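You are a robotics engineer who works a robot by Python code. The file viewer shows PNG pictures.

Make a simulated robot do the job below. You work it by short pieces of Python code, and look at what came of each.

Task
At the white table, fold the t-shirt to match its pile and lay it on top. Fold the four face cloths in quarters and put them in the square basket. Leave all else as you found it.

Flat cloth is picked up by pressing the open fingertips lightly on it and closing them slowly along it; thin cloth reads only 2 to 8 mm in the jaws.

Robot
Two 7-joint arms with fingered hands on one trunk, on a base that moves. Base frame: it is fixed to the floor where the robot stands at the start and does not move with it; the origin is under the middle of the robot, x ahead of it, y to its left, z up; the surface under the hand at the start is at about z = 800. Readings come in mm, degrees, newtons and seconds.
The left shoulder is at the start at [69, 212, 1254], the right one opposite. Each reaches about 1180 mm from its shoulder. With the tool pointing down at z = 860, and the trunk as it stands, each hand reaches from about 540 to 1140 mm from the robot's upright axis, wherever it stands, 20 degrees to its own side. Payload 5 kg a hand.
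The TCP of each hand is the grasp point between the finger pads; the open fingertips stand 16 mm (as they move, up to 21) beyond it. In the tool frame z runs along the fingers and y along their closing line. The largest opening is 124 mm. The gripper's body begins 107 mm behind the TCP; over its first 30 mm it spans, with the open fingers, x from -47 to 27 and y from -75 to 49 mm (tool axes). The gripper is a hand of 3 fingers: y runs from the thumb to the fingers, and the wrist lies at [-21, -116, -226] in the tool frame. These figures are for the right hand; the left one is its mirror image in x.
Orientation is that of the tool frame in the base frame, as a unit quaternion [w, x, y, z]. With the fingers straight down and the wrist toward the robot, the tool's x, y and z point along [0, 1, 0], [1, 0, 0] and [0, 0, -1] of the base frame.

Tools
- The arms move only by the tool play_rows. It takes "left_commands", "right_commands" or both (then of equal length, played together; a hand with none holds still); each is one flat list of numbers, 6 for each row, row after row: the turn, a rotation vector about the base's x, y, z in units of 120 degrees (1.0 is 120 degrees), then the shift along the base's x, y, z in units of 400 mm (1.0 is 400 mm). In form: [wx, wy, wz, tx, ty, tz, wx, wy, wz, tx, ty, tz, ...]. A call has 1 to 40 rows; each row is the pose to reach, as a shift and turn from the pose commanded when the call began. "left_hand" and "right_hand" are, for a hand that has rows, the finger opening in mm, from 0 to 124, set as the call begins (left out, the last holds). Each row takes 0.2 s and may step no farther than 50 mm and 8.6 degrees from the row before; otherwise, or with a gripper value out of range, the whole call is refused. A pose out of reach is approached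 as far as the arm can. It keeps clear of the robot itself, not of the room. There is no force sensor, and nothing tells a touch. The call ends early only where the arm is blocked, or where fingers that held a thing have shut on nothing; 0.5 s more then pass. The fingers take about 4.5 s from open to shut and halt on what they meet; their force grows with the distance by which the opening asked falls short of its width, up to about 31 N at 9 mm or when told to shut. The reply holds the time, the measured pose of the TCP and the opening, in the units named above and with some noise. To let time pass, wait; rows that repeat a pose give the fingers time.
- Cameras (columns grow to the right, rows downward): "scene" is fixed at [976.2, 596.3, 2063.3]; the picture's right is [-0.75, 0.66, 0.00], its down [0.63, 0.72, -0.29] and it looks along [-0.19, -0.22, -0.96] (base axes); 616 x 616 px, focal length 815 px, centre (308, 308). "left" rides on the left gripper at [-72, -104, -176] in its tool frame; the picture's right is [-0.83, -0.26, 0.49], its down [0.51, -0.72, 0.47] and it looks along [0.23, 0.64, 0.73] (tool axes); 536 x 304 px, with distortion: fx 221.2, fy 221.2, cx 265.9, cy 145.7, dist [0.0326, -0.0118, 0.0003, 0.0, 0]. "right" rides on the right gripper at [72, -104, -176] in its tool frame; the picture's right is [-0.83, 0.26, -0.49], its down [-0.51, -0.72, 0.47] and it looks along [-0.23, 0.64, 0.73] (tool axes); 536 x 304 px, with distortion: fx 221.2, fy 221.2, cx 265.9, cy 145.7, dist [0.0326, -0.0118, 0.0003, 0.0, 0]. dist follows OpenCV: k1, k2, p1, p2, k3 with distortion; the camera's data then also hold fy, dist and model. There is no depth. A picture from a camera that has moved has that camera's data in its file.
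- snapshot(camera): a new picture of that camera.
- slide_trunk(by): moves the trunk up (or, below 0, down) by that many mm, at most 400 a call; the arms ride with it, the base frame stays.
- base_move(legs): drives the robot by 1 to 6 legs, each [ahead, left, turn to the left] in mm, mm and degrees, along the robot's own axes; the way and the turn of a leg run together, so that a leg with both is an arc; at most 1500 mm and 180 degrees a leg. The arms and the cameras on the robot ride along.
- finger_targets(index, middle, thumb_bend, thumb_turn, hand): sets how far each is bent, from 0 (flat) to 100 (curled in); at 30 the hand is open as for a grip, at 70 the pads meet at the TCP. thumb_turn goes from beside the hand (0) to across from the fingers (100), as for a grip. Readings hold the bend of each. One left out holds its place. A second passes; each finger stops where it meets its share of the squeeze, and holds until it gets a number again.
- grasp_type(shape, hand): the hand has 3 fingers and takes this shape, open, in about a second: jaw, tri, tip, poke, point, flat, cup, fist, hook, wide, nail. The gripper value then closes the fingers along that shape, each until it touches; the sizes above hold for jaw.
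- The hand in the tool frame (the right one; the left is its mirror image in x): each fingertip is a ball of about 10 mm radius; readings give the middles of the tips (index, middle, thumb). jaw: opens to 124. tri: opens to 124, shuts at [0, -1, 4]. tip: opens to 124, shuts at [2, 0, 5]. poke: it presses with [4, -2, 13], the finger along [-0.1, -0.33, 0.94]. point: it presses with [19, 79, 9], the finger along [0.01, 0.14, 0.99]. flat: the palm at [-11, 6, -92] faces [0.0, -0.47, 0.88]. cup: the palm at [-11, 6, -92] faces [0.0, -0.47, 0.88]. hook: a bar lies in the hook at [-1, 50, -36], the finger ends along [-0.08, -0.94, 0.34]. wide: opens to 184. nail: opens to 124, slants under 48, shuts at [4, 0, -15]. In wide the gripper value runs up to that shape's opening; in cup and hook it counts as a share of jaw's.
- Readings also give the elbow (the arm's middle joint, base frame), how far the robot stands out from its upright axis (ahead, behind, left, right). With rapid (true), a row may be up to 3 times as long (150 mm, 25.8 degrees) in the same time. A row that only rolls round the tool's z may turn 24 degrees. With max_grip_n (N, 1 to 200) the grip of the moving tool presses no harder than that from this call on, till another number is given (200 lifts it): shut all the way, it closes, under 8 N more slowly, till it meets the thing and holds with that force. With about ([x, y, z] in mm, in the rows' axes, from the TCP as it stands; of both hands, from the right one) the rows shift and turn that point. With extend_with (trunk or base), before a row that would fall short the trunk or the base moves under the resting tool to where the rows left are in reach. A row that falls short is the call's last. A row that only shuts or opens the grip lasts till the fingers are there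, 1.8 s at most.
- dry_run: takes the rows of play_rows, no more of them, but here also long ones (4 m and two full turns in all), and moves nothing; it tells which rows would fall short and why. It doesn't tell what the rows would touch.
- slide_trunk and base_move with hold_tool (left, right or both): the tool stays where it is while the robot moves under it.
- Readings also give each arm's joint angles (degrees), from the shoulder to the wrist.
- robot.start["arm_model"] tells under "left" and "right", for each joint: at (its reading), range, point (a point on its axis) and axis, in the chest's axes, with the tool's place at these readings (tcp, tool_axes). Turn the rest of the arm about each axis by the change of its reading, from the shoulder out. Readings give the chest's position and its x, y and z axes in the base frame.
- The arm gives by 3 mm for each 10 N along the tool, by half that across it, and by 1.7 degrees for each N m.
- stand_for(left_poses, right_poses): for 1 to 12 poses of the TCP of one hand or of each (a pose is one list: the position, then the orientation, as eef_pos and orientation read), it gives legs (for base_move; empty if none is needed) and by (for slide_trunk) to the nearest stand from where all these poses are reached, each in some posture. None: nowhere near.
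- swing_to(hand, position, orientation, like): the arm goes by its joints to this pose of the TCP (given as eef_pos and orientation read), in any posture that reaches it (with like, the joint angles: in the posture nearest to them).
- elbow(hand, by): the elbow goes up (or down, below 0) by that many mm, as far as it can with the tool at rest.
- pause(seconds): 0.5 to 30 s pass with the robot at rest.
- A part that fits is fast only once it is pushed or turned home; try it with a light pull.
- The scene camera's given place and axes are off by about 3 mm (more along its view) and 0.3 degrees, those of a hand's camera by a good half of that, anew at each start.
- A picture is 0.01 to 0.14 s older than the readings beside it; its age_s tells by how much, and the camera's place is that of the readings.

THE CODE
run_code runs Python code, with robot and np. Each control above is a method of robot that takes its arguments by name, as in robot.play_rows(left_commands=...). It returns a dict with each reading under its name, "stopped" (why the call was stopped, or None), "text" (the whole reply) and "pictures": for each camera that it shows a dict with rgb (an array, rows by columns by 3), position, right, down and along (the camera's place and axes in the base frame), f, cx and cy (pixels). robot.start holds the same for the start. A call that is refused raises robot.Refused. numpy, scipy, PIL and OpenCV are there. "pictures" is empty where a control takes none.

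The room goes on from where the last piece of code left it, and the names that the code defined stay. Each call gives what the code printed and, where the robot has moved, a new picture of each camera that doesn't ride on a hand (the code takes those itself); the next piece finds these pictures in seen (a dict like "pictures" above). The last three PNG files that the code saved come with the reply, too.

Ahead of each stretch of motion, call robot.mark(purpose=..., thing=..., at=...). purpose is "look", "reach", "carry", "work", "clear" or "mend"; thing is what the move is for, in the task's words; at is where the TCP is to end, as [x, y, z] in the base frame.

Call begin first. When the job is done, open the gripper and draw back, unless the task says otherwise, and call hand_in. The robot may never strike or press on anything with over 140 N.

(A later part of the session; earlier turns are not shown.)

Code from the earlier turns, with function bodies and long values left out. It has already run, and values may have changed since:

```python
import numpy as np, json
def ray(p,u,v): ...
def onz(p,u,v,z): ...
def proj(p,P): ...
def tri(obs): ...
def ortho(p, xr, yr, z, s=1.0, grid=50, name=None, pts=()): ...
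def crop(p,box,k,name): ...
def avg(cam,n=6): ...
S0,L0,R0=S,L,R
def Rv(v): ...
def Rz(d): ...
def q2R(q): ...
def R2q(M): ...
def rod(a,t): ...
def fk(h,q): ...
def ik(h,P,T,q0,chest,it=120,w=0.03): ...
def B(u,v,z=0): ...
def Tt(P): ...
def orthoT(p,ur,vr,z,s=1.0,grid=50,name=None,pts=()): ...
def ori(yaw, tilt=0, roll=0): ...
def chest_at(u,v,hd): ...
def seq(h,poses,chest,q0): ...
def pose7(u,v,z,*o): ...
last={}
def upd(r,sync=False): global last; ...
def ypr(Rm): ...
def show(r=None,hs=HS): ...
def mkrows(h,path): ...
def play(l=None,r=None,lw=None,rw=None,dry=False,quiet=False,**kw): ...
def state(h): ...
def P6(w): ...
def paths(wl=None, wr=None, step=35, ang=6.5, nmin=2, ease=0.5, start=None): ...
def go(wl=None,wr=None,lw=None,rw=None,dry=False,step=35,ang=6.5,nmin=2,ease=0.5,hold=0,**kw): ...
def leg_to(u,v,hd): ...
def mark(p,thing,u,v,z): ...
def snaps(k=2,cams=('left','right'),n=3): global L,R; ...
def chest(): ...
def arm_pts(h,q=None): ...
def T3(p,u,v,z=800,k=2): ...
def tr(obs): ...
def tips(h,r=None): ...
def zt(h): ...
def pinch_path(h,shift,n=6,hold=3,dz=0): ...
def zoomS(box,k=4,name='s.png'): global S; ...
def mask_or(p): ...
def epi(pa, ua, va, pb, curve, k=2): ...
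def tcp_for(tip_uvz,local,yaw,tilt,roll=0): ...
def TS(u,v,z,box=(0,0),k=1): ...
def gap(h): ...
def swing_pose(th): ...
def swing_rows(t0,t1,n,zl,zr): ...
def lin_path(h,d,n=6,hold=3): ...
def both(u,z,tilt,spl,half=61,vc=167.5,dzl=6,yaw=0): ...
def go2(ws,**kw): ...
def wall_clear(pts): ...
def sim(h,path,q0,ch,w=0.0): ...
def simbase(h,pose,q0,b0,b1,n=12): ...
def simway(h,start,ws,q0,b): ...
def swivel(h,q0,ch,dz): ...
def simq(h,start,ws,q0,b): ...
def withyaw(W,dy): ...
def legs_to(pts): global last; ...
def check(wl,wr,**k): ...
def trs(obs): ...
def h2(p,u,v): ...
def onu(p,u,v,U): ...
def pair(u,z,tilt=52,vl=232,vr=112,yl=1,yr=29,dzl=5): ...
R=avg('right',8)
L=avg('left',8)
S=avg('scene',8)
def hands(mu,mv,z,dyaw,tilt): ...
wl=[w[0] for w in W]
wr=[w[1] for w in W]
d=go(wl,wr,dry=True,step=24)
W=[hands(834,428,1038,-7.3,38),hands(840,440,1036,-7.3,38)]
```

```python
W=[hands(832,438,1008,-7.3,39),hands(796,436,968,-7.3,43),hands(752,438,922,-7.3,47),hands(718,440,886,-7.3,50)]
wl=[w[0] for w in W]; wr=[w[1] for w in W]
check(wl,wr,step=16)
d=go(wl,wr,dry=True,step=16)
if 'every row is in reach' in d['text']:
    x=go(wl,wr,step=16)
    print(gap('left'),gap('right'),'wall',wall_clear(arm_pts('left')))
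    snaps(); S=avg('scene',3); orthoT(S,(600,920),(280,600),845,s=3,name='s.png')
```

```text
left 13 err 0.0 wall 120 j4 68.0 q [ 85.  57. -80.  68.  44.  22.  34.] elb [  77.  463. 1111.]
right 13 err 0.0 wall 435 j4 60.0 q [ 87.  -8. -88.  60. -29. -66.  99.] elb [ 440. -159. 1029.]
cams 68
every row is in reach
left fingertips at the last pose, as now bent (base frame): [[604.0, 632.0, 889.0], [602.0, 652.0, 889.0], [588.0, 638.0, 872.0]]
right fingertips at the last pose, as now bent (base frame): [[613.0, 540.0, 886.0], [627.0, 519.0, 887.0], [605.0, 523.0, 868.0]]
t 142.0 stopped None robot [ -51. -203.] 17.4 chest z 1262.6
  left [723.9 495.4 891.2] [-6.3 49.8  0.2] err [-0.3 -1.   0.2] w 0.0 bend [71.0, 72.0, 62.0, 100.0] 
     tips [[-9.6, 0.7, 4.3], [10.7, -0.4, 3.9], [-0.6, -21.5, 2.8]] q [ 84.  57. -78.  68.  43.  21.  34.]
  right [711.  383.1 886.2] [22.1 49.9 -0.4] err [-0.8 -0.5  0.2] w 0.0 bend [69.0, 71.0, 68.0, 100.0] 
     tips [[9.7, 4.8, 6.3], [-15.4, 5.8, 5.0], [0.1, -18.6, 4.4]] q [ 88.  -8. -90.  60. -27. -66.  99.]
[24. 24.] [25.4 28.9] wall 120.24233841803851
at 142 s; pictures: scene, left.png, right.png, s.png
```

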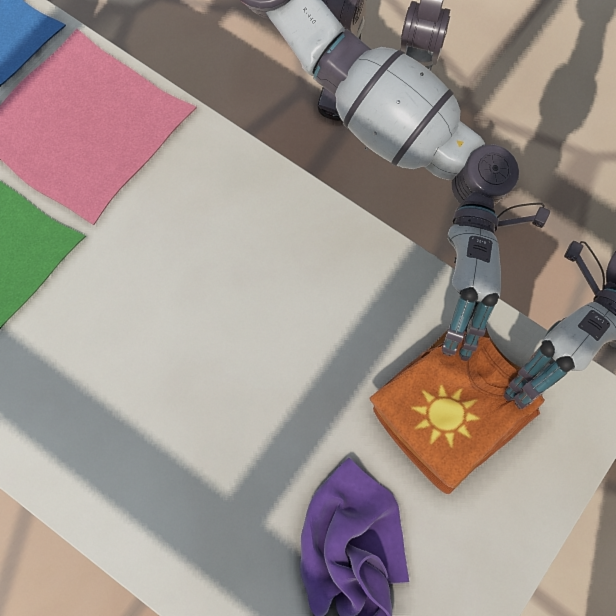

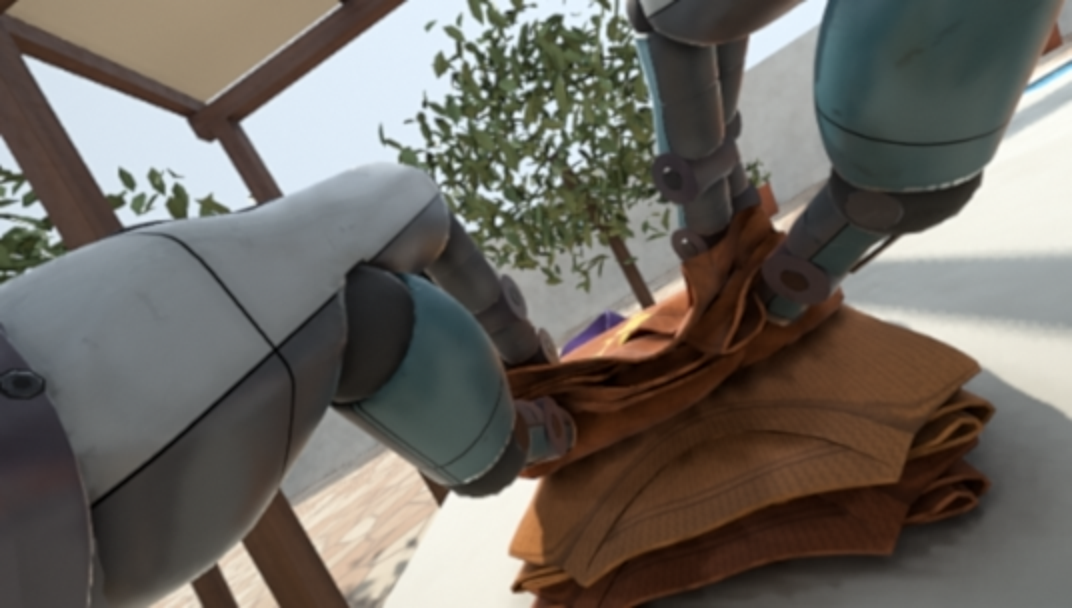

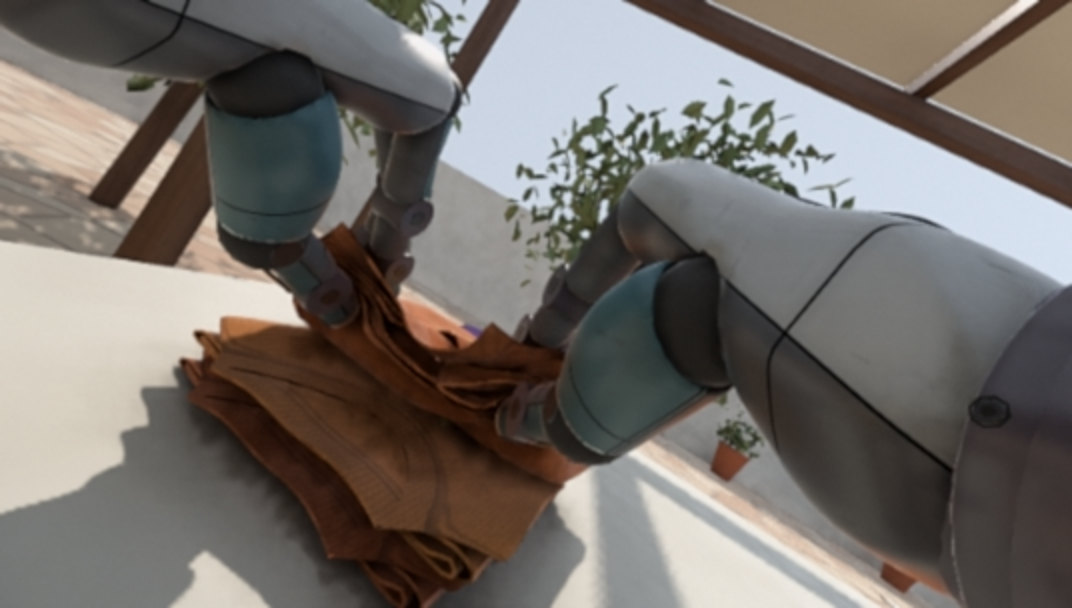

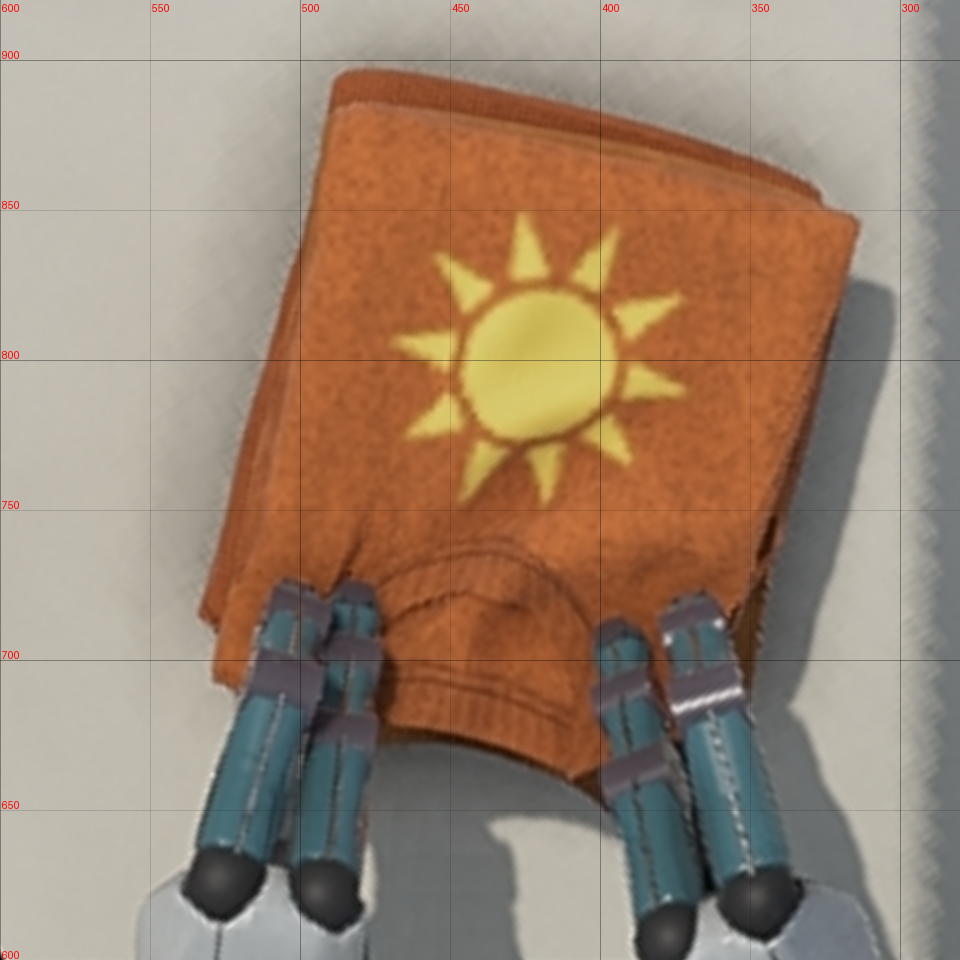

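```python
w0=hands(711,441,869,-7.3,52)
x=go([w0[0]],[w0[1]],step=8)
mark('clear','t-shirt',625,500,880)
w1=hands(711,441,874,-7.3,52)
l1,r1=paths([w1[0]],[w1[1]],nmin=4)
W=[hands(680,441,874,-7.3,53),hands(645,438,874,-7.3,53),hands(605,425,885,-6,52),hands(575,380,925,-3,48)]
l2,r2=paths([w[0] for w in W],[w[1] for w in W],step=18,start={'left':list(w1[0])+[0],'right':list(w1[1])+[0]})
for h,pp in (('left',l1+l2),('right',r1+r2)):
    res=sim(h,pp,last[h+'_joint angles'],chest()); print(h,round(max(x[1] for x in res),1),round(min(x[2] for x in res)),res[-1][0].round())
d=play(l1+l2,r1+r2,dry=True)
if 'every row is in reach' in d['text'] and not x['stopped']:
    x=play(l1+l2,r1+r2,lw=42,rw=42)
    snaps(); S=avg('scene',3); orthoT(S,(600,920),(280,600),845,s=3,name='s.png')
```

```text
t 143.4 stopped None robot [ -51. -203.] 17.4 chest z 1263.0
  left [716.7 496.7 875.8] [-5.9 52.  -0.1] err [-0.5 -0.7  1.8] w 0.0 bend [71.0, 72.0, 62.0, 100.0] 
     tips [[-9.6, 0.7, 4.3], [10.7, -0.4, 3.9], [-0.6, -21.5, 2.8]] q [ 80.  56. -74.  67.  43.  24.  32.]
  right [704.5 383.4 869.8] [22.1 52.  -0.3] err [-0.3 -1.2  0.8] w 0.0 bend [69.0, 70.0, 68.0, 100.0] 
     tips [[9.7, 4.8, 6.3], [-15.7, 6.7, 5.9], [0.1, -18.6, 4.4]] q [ 87.  -9. -92.  59. -30. -67. 103.]
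left 0.0 102 [ 47.  72. -40. 101.  95.   8. -25.]
right 0.0 395 [ 86.   1. -91.  91. -25. -82.  90.]
every row is in reach
left fingertips at the last pose, as now bent (base frame): [[474.0, 542.0, 928.0], [470.0, 562.0, 927.0], [457.0, 547.0, 912.0]]
right fingertips at the last pose, as now bent (base frame): [[490.0, 451.0, 925.0], [506.0, 433.0, 926.0], [483.0, 433.0, 908.0]]
t 147.0 stopped None robot [ -51. -203.] 17.4 chest z 1262.7
  left [576.2 435.8 930.3] [-1.9 47.9  0. ] err [-0.8 -0.9  0.3] w 43.1 bend [56.0, 57.0, 55.0, 100.0] 
     tips [[-9.4, 32.0, 4.9], [16.3, 29.8, 5.4], [-0.2, -31.5, 3.7]] q [ 48.  72. -41. 102.  96.   9. -26.]
  right [572.9 322.2 925.2] [26.  48.  -0.1] err [-0.1 -1.1  0.2] w 41.1 bend [56.0, 57.0, 57.0, 100.0] 
     tips [[8.4, 29.9, 5.6], [-16.3, 30.7, 4.6], [0.5, -31.9, 3.6]] q [ 86.   1. -91.  91. -25. -82.  90.]
at 147 s; pictures: scene, left.png, right.png, s.png
```

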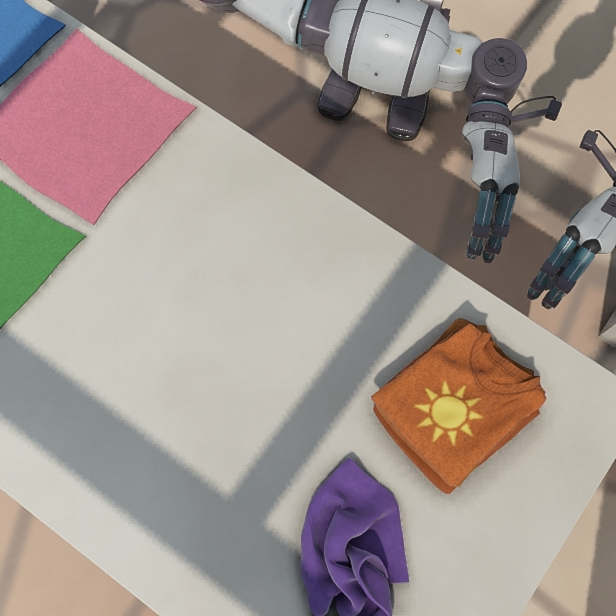

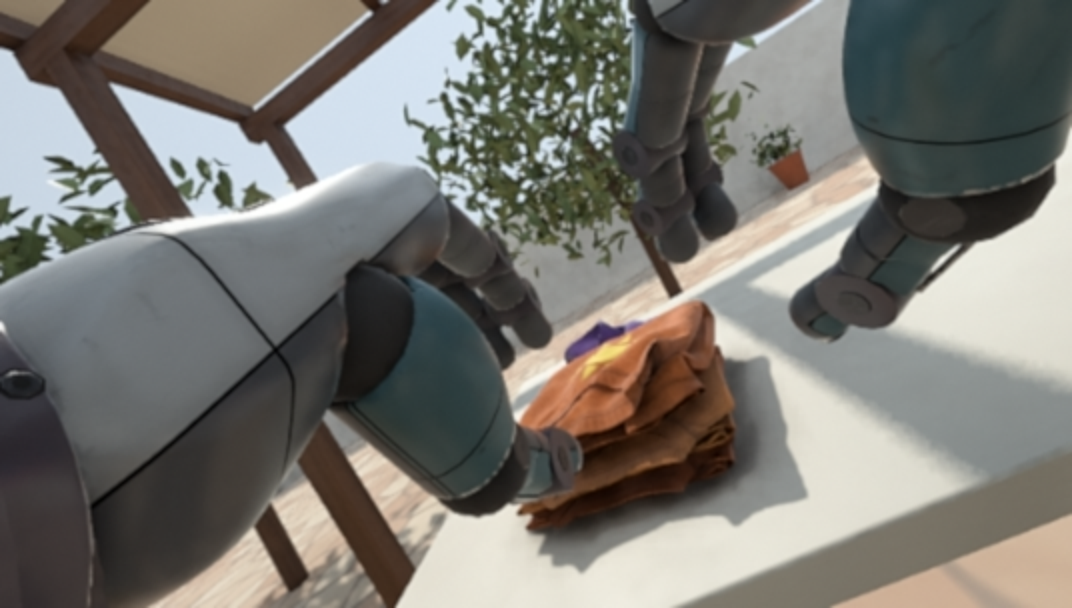

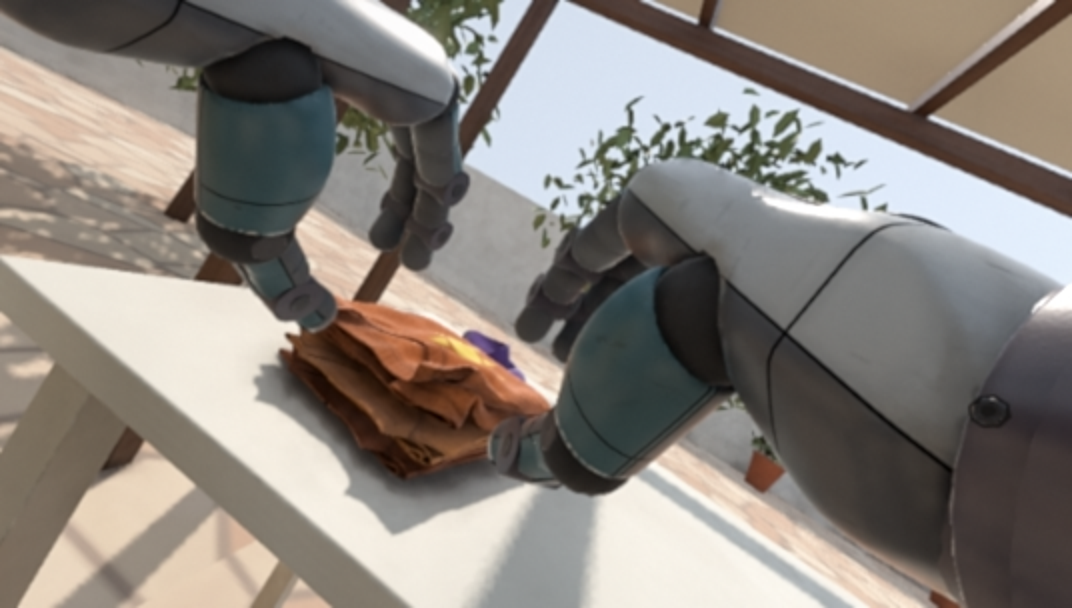

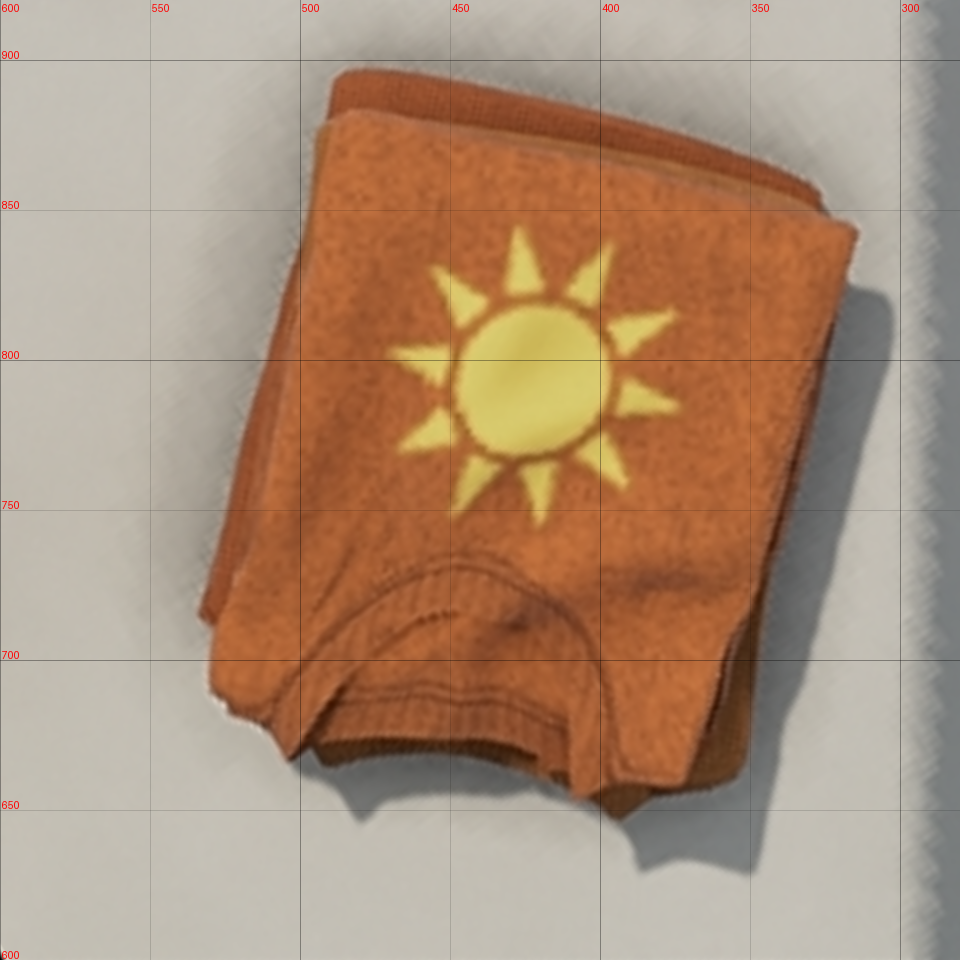

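```python
R=avg('right',8); L=avg('left',8); S=avg('scene',8)
crop(R,(125,135,290,255),7,'a.png'); crop(L,(245,135,385,275),7,'b.png'); crop(S,(360,300,560,500),5,'c.png')
print('corner',trs([h2(L,706,302),(S,472,322)]))
print('sun',trs([h2(L,607,356),h2(R,458,349),(S,448.5,412)]))
print('tipR',trs([h2(L,641,388),h2(R,412,377),(S,487,332)]))
print('tipL',trs([h2(R,350,328),(S,535,372)]))
```

```text
corner (array([672.5, 355.3, 902.2]), [19.5, 19.5])
sun (array([798.5, 426.4, 871.5]), [2.4, 6.4, 5.4])
tipR (array([661.8, 403.3, 869.9]), [6.7, 7.9, 2.2])
tipL (array([674.7, 487.1, 863.1]), [7.1, 7.1])
at 147 s; pictures: a.png, b.png, c.png
```

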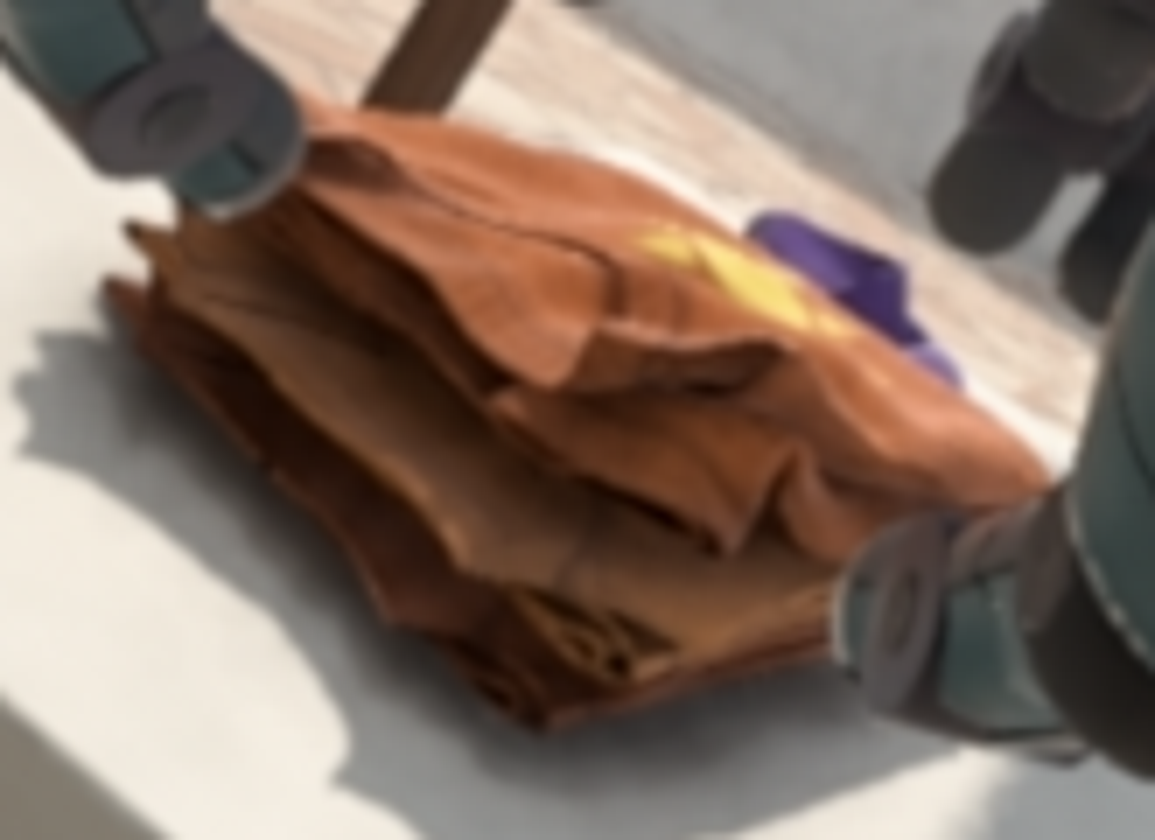

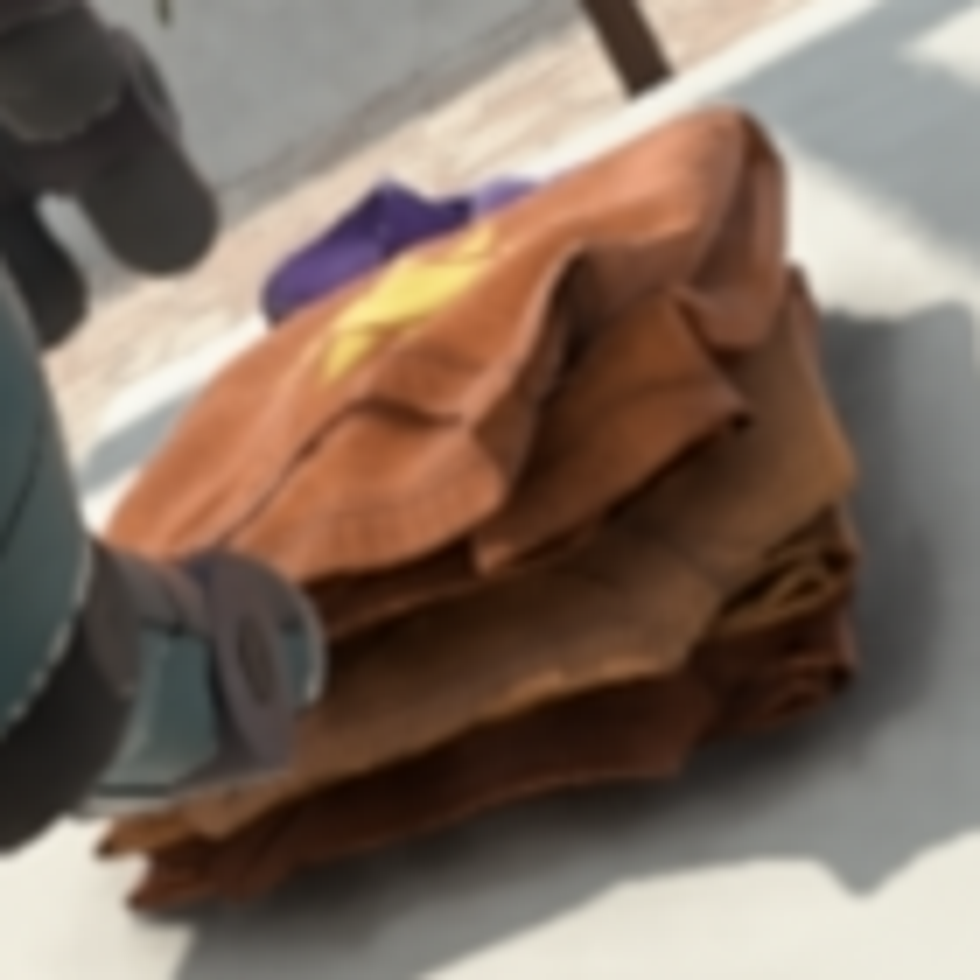

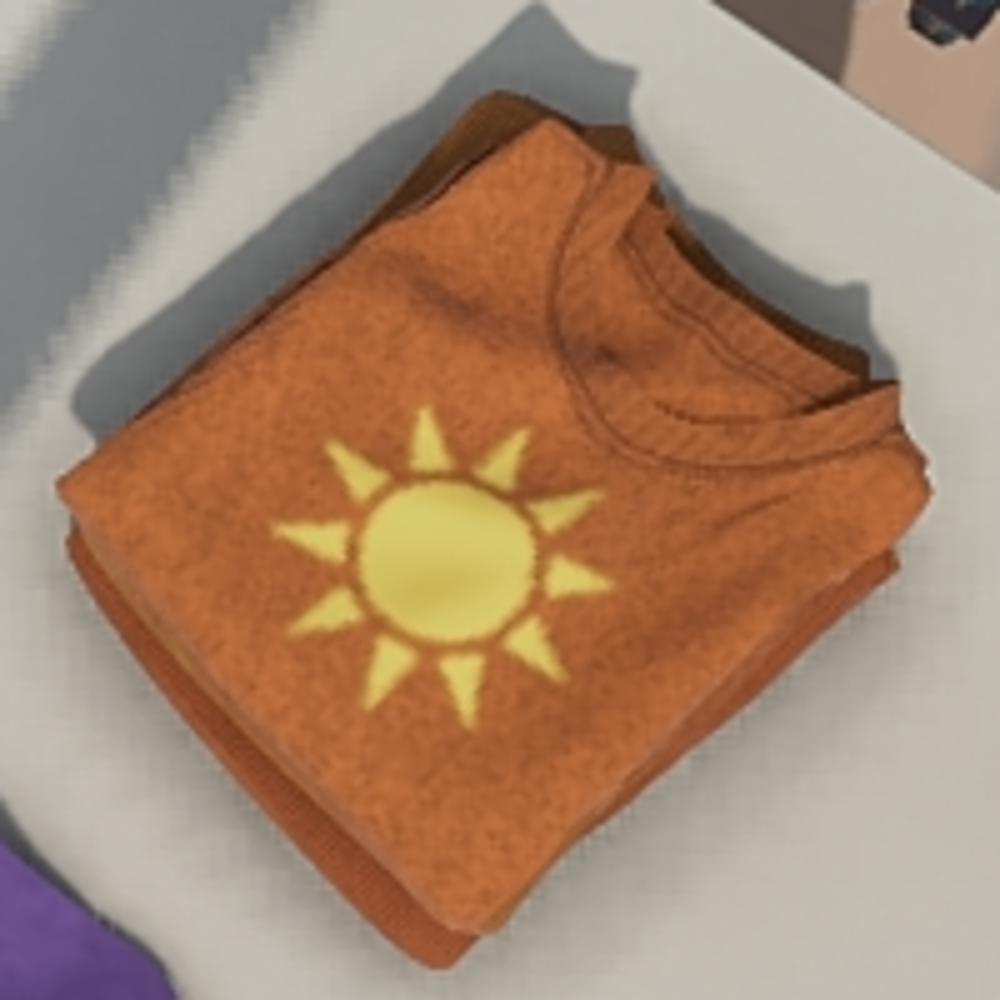

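```python
wl=[(650,405,935,-4,25),(718,384,915,-6,5),(720,382,890,-6,0),(719,381,868,-6,0)]
wr=[(580,200,940,22,38),(600,60,960,15,25),(620,-40,970,10,18),(630,-90,975,8,15)]
check(wl,wr,step=30)
mark('work','t-shirt',719,381,868)
d=go(wl,wr,dry=True,step=30)
if 'every row is in reach' in d['text']:
    x=go(wl,wr,step=30,lw=62,ease=0.9)
    print([Tt(t).round(1) for t in tips('left')],wall_clear(arm_pts('left')))
    snaps(); S=avg('scene',3); orthoT(S,(600,920),(280,600),855,s=3,name='s.png')
```

```text
left 15 err 16.5 wall 84 j4 101.0 q [ 132.   38. -142.   74.  124.  -18.   -7.] elb [ 233.  403. 1333.]
right 15 err 0.0 wall 457 j4 128.0 q [ 85.  42. -68. 128.  19. -97.  79.] elb [ 482. -568. 1072.]
cams 87
left hand would fall short: row 7, 8, 9, 10, 11, 12, 13 (row 7: joint 3, 5 at its end (1 is at the shoulder); short by 19.0 mm and 5.0 degrees; another posture of the arm reaches the last pose; with extend_with the robot looks for a place from which the rows are in reach)
left fingertips at the last pose, as now bent (base frame): [[651.0, 522.0, 863.0], [648.0, 546.0, 863.0], [588.0, 523.0, 865.0]]
right fingertips at the last pose, as now bent (base frame): [[660.0, 67.0, 978.0], [670.0, 44.0, 978.0], [607.0, 37.0, 963.0]]
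at 147 s; pictures: scene
```

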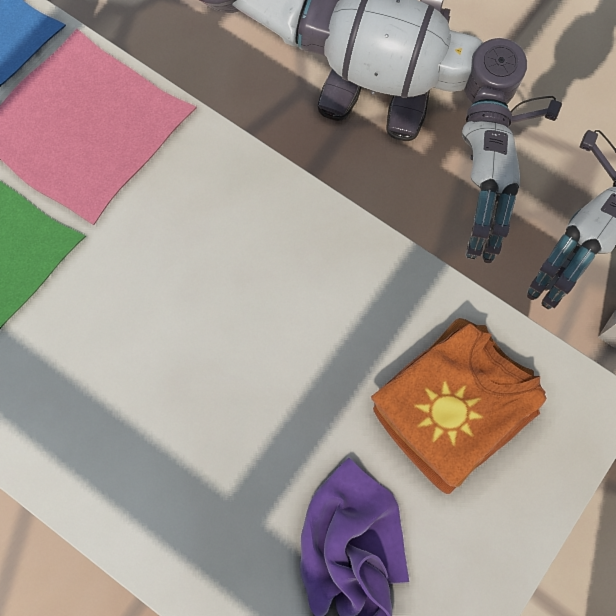

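```python
for yl in (-30,15,30,45):
    print(yl); check([(640,410,940,yl*.5,30),(715,384,915,yl,8),(719,381,868,yl,3)],None,step=30)
for yr in (10,25,40):
    print('R',yr); check(None,[(640,350,935,yr,30),(715,380,912,yr,8),(719,381,862,yr,3)],step=30)
```

```text
-30
left 11 err 0.0 wall 108 j4 100.0 q [ 87.  43. -57.  65.  90. -58. -39.] elb [ 179.  413. 1091.]
15
left 10 err 48.8 wall 83 j4 104.0 q [ 128.   40. -144.   73.  161.   -5.  -31.] elb [ 223.  415. 1307.]
30
left 11 err 70.9 wall 84 j4 106.0 q [ 127.   41. -144.   73.  161.    0.  -21.] elb [ 219.  419. 1297.]
45
left 13 err 93.0 wall 86 j4 107.0 q [ 125.   42. -144.   73.  161.    4.  -11.] elb [ 216.  422. 1287.]
R 10
right 10 err 1.0 wall 386 j4 89.0 q [102. -20. -91.  33.  41. -65.  73.] elb [ 426.  -66. 1152.]
R 25
right 9 err 0.0 wall 440 j4 90.0 q [ 96. -16. -73.  40.  29. -62.  54.] elb [ 438.  -99. 1108.]
R 40
right 9 err 0.0 wall 458 j4 92.0 q [101. -12. -85.  43.  48. -52.  42.] elb [ 466. -123. 1135.]
at 147 s; pictures: none, as the robot has not moved
```

```python
wl=[(640,410,942,-15,30),(703,384,920,-30,8),(708,380,892,-30,2),(707,380,866,-30,1)]
wr=[(580,200,940,22,38),(600,60,960,15,25),(620,-40,970,10,18),(630,-90,975,8,15)]
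check(wl,wr,step=30)
d=go(wl,wr,dry=True,step=30,ease=0.9)
if 'every row is in reach' in d['text']:
    x=go(wl,wr,step=30,ease=0.9)
    print([Tt(t).round(1) for t in tips('left')],wall_clear(arm_pts('left')))
    snaps(); S=avg('scene',3); orthoT(S,(600,920),(280,600),855,s=3,name='s.png')
```

```text
left 15 err 0.0 wall 107 j4 100.0 q [ 87.  44. -57.  66.  88. -60. -37.] elb [ 173.  416. 1092.]
right 15 err 0.0 wall 457 j4 128.0 q [ 85.  42. -68. 128.  19. -97.  79.] elb [ 482. -568. 1072.]
cams 91
every row is in reach
left fingertips at the last pose, as now bent (base frame): [[635.0, 505.0, 862.0], [642.0, 530.0, 862.0], [578.0, 533.0, 863.0]]
right fingertips at the last pose, as now bent (base frame): [[660.0, 67.0, 978.0], [670.0, 44.0, 978.0], [607.0, 37.0, 963.0]]
t 151.4 stopped None robot [ -51. -203.] 17.4 chest z 1262.7
  left [706.6 378.7 869.9] [-30.1   1.    0.4] err [-0.4 -1.3  3.9] w 42.7 bend [57.0, 57.0, 57.0, 100.0] 
     tips [[-7.3, 31.0, 4.5], [16.0, 30.9, 3.8], [-0.2, -31.8, 3.9]] q [ 85.  43. -53.  67.  85. -62. -37.]
  right [629.5 -90.6 975.1] [ 8.1 15.   0.1] err [-0.5 -0.6  0.1] w 41.1 bend [56.0, 57.0, 57.0, 100.0] 
     tips [[8.4, 29.9, 5.6], [-16.3, 30.7, 4.6], [0.5, -31.9, 3.6]] q [ 85.  43. -68. 128.  19. -97.  79.]
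[array([729.9, 356.9, 865.9]), array([741.4, 377.1, 866.8]), array([679.1, 394.5, 865.4])] 171.90558582289594
at 153 s; pictures: scene, left.png, right.png, s.png
```

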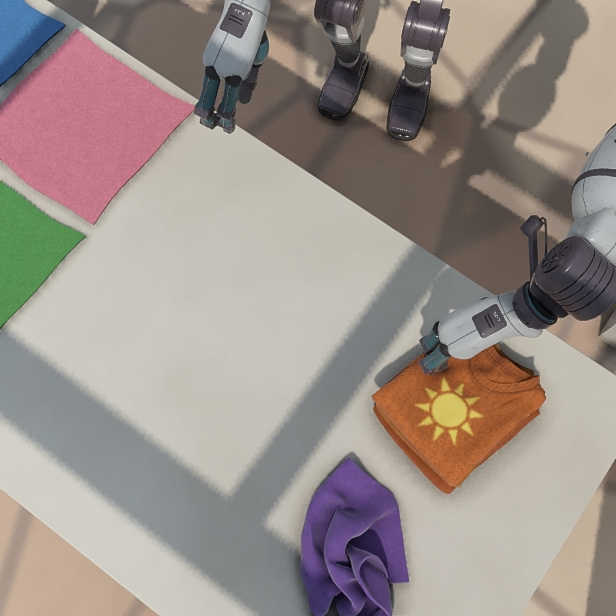

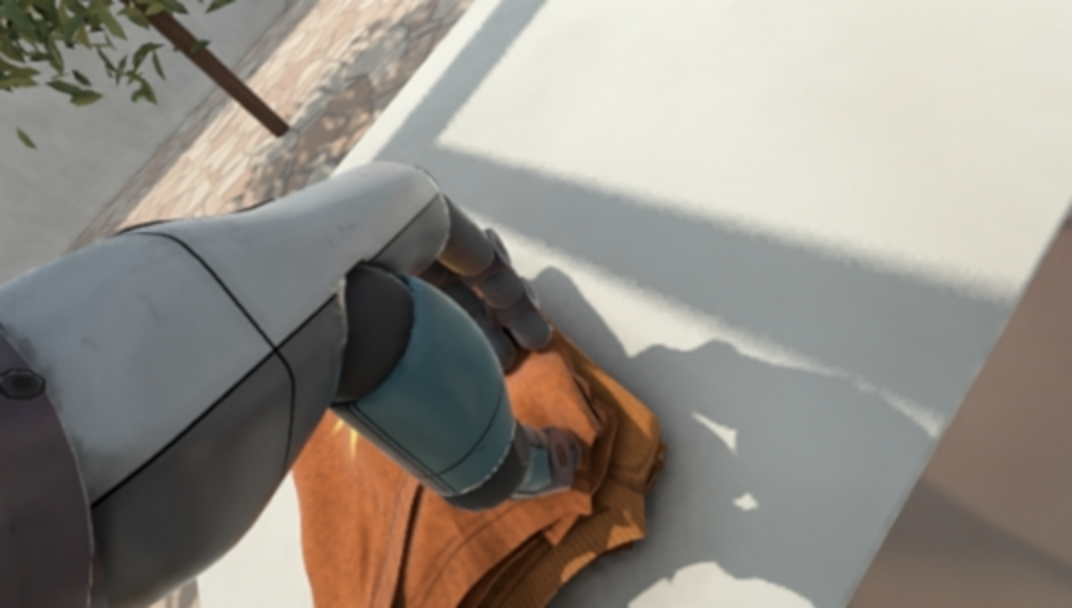

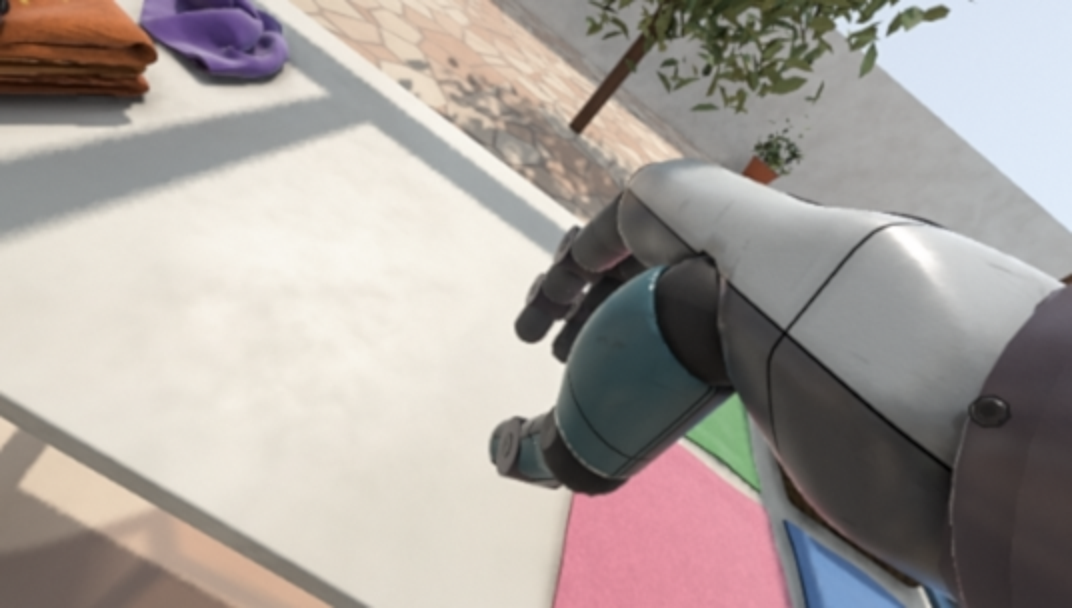

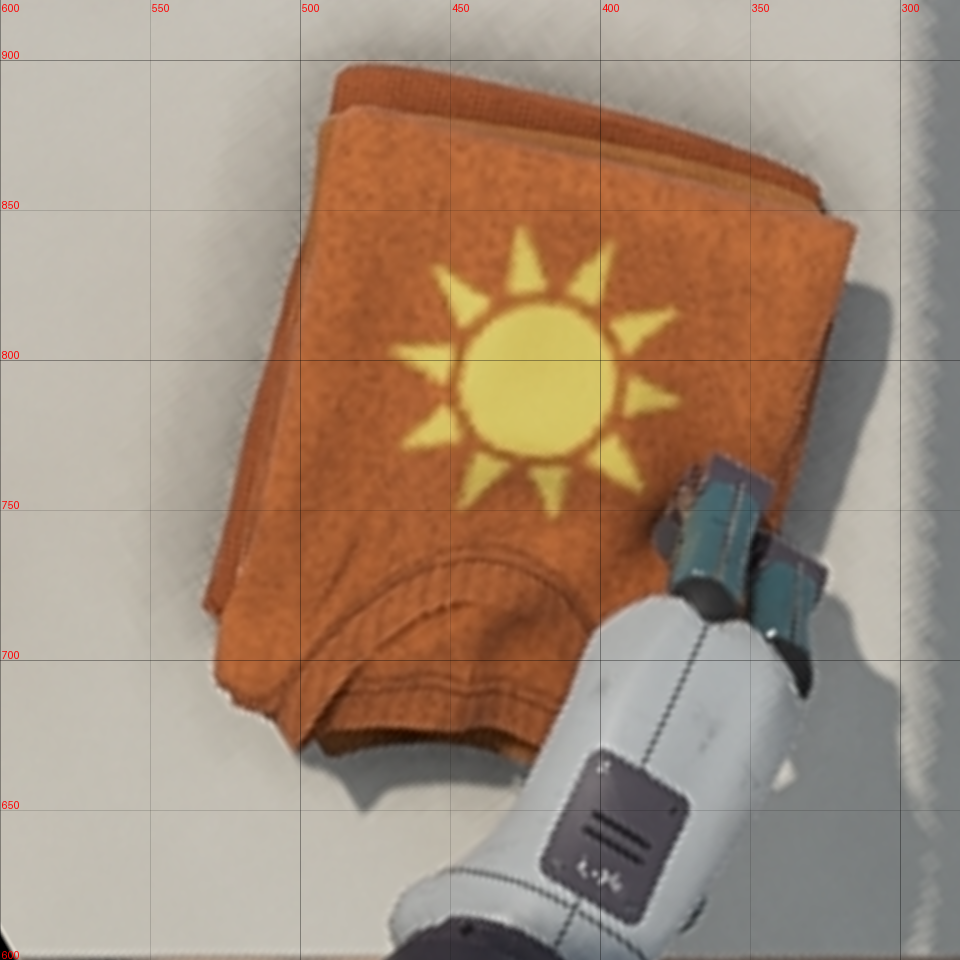

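```python
wl=[(706,378,905,-30,3),(720,290,985,-38,14),(745,130,1040,-45,22)]
mark('clear','t-shirt',745,130,1040)
check(wl,None,step=35)
d=go(wl,None,dry=True,step=35,ease=0.8)
if 'every row is in reach' in d['text']:
    x=go(wl,None,step=35,ease=0.8)
    L=avg('left',8); R=avg('right',8); S=avg('scene',4); L5=L
    crop(L,(0,0,536,304),3,'left.png'); crop(R,(0,0,140,90),8,'right.png'); orthoT(S,(600,920),(280,600),855,s=3,name='s.png')
```

```text
left 10 err 0.0 wall 160 j4 86.0 q [ 86.  37. -48.  86.  91. -56. -31.] elb [ 213.  383. 1076.]
every row is in reach
left fingertips at the last pose, as now bent (base frame): [[721.0, 264.0, 1047.0], [734.0, 285.0, 1047.0], [676.0, 303.0, 1024.0]]
t 155.9 stopped None robot [ -51. -203.] 17.4 chest z 1262.3
  left [ 745.   129.3 1040.4] [-45.2  22.    0.1] err [ 0.  -0.7  0.4] w 41.0 bend [56.0, 56.0, 57.0, 100.0] 
     tips [[-7.8, 30.6, 5.3], [15.9, 30.3, 5.5], [-0.2, -31.8, 3.9]] q [ 86.  37. -48.  86.  91. -56. -30.]
at 156 s; pictures: scene, left.png, right.png, s.png
```

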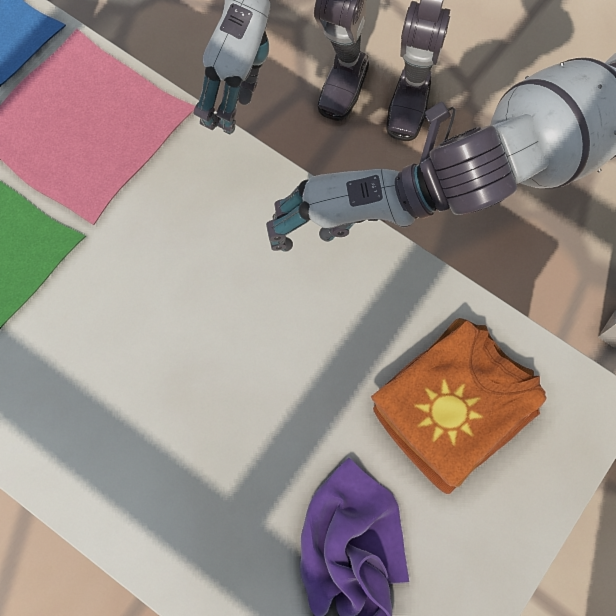

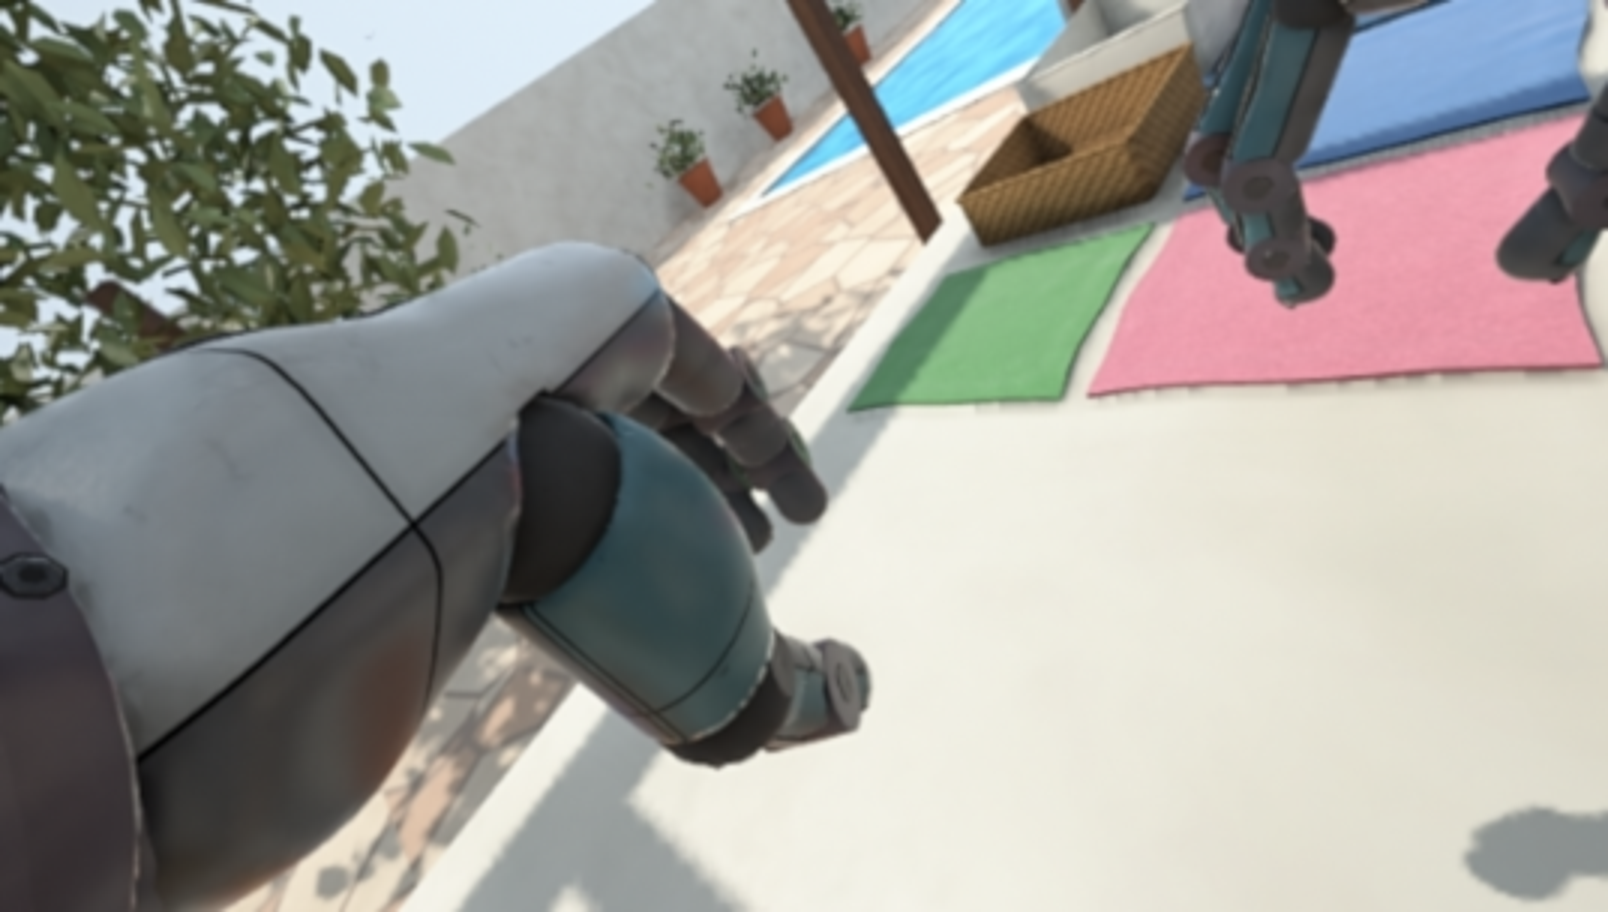

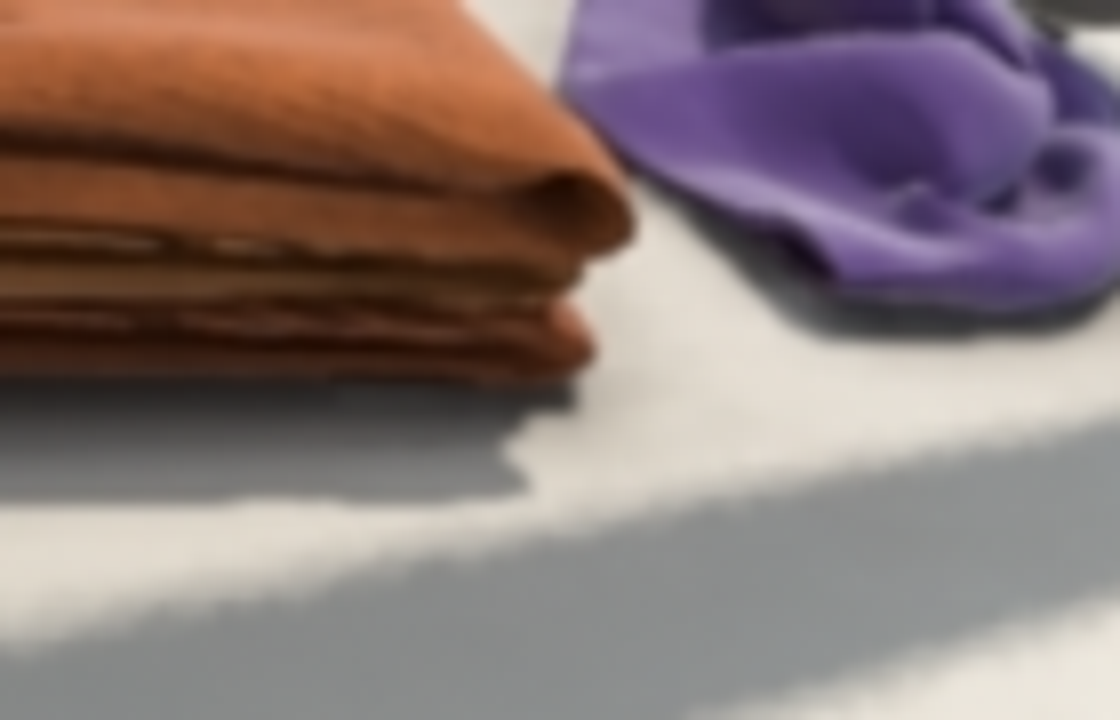

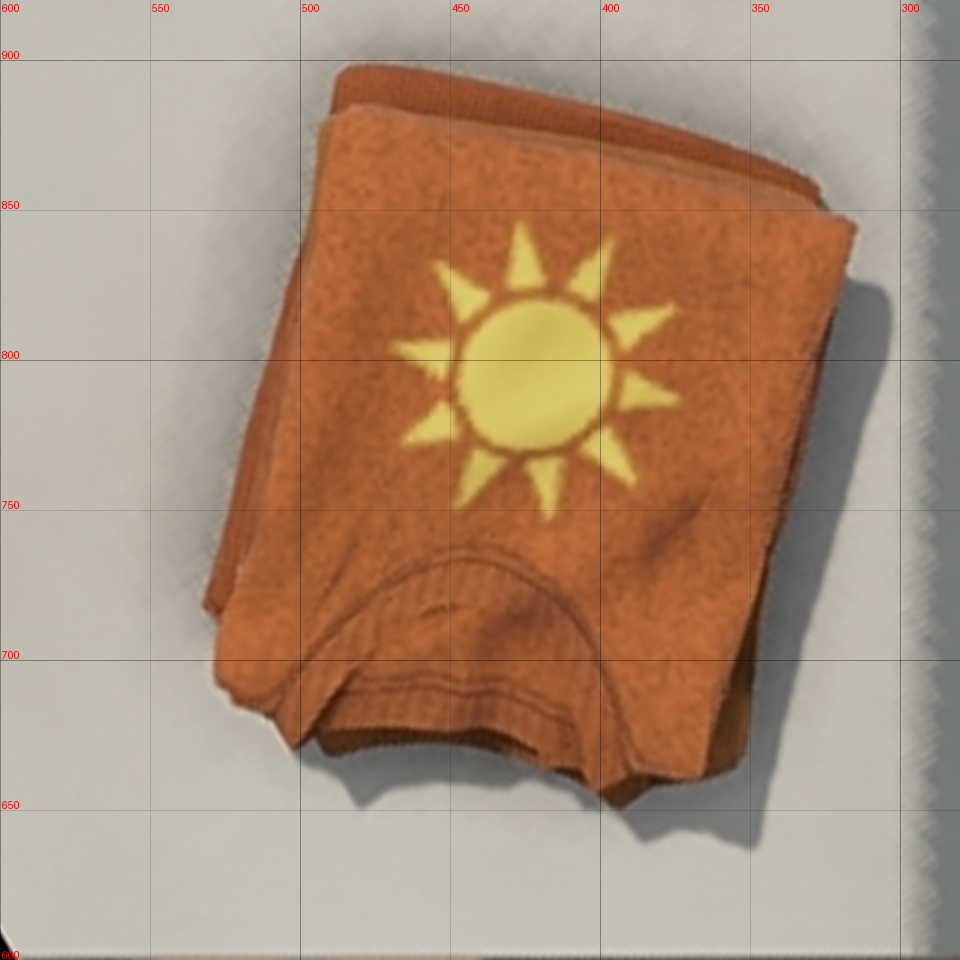

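```python
import inspect
show()
snaps(2)
```

```text
t 155.9 stopped None robot [ -51. -203.] 17.4 chest z 1262.3
  left [ 745.   129.3 1040.4] [-45.2  22.    0.1] err [ 0.  -0.7  0.4] w 41.0 bend [56.0, 56.0, 57.0, 100.0] 
     tips [[-7.8, 30.6, 5.3], [15.9, 30.3, 5.5], [-0.2, -31.8, 3.9]] q [ 86.  37. -48.  86.  91. -56. -30.]
  right [630.9 -90.6 974.9] [ 8.1 15.   0.1] err [ 0.9 -0.6 -0.1] w 41.1 bend [56.0, 57.0, 57.0, 100.0] 
     tips [[8.4, 29.9, 5.6], [-16.3, 30.7, 4.6], [0.5, -31.9, 3.6]] q [ 85.  43. -68. 128.  20. -97.  79.]
at 156 s; pictures: left.png, right.png
```

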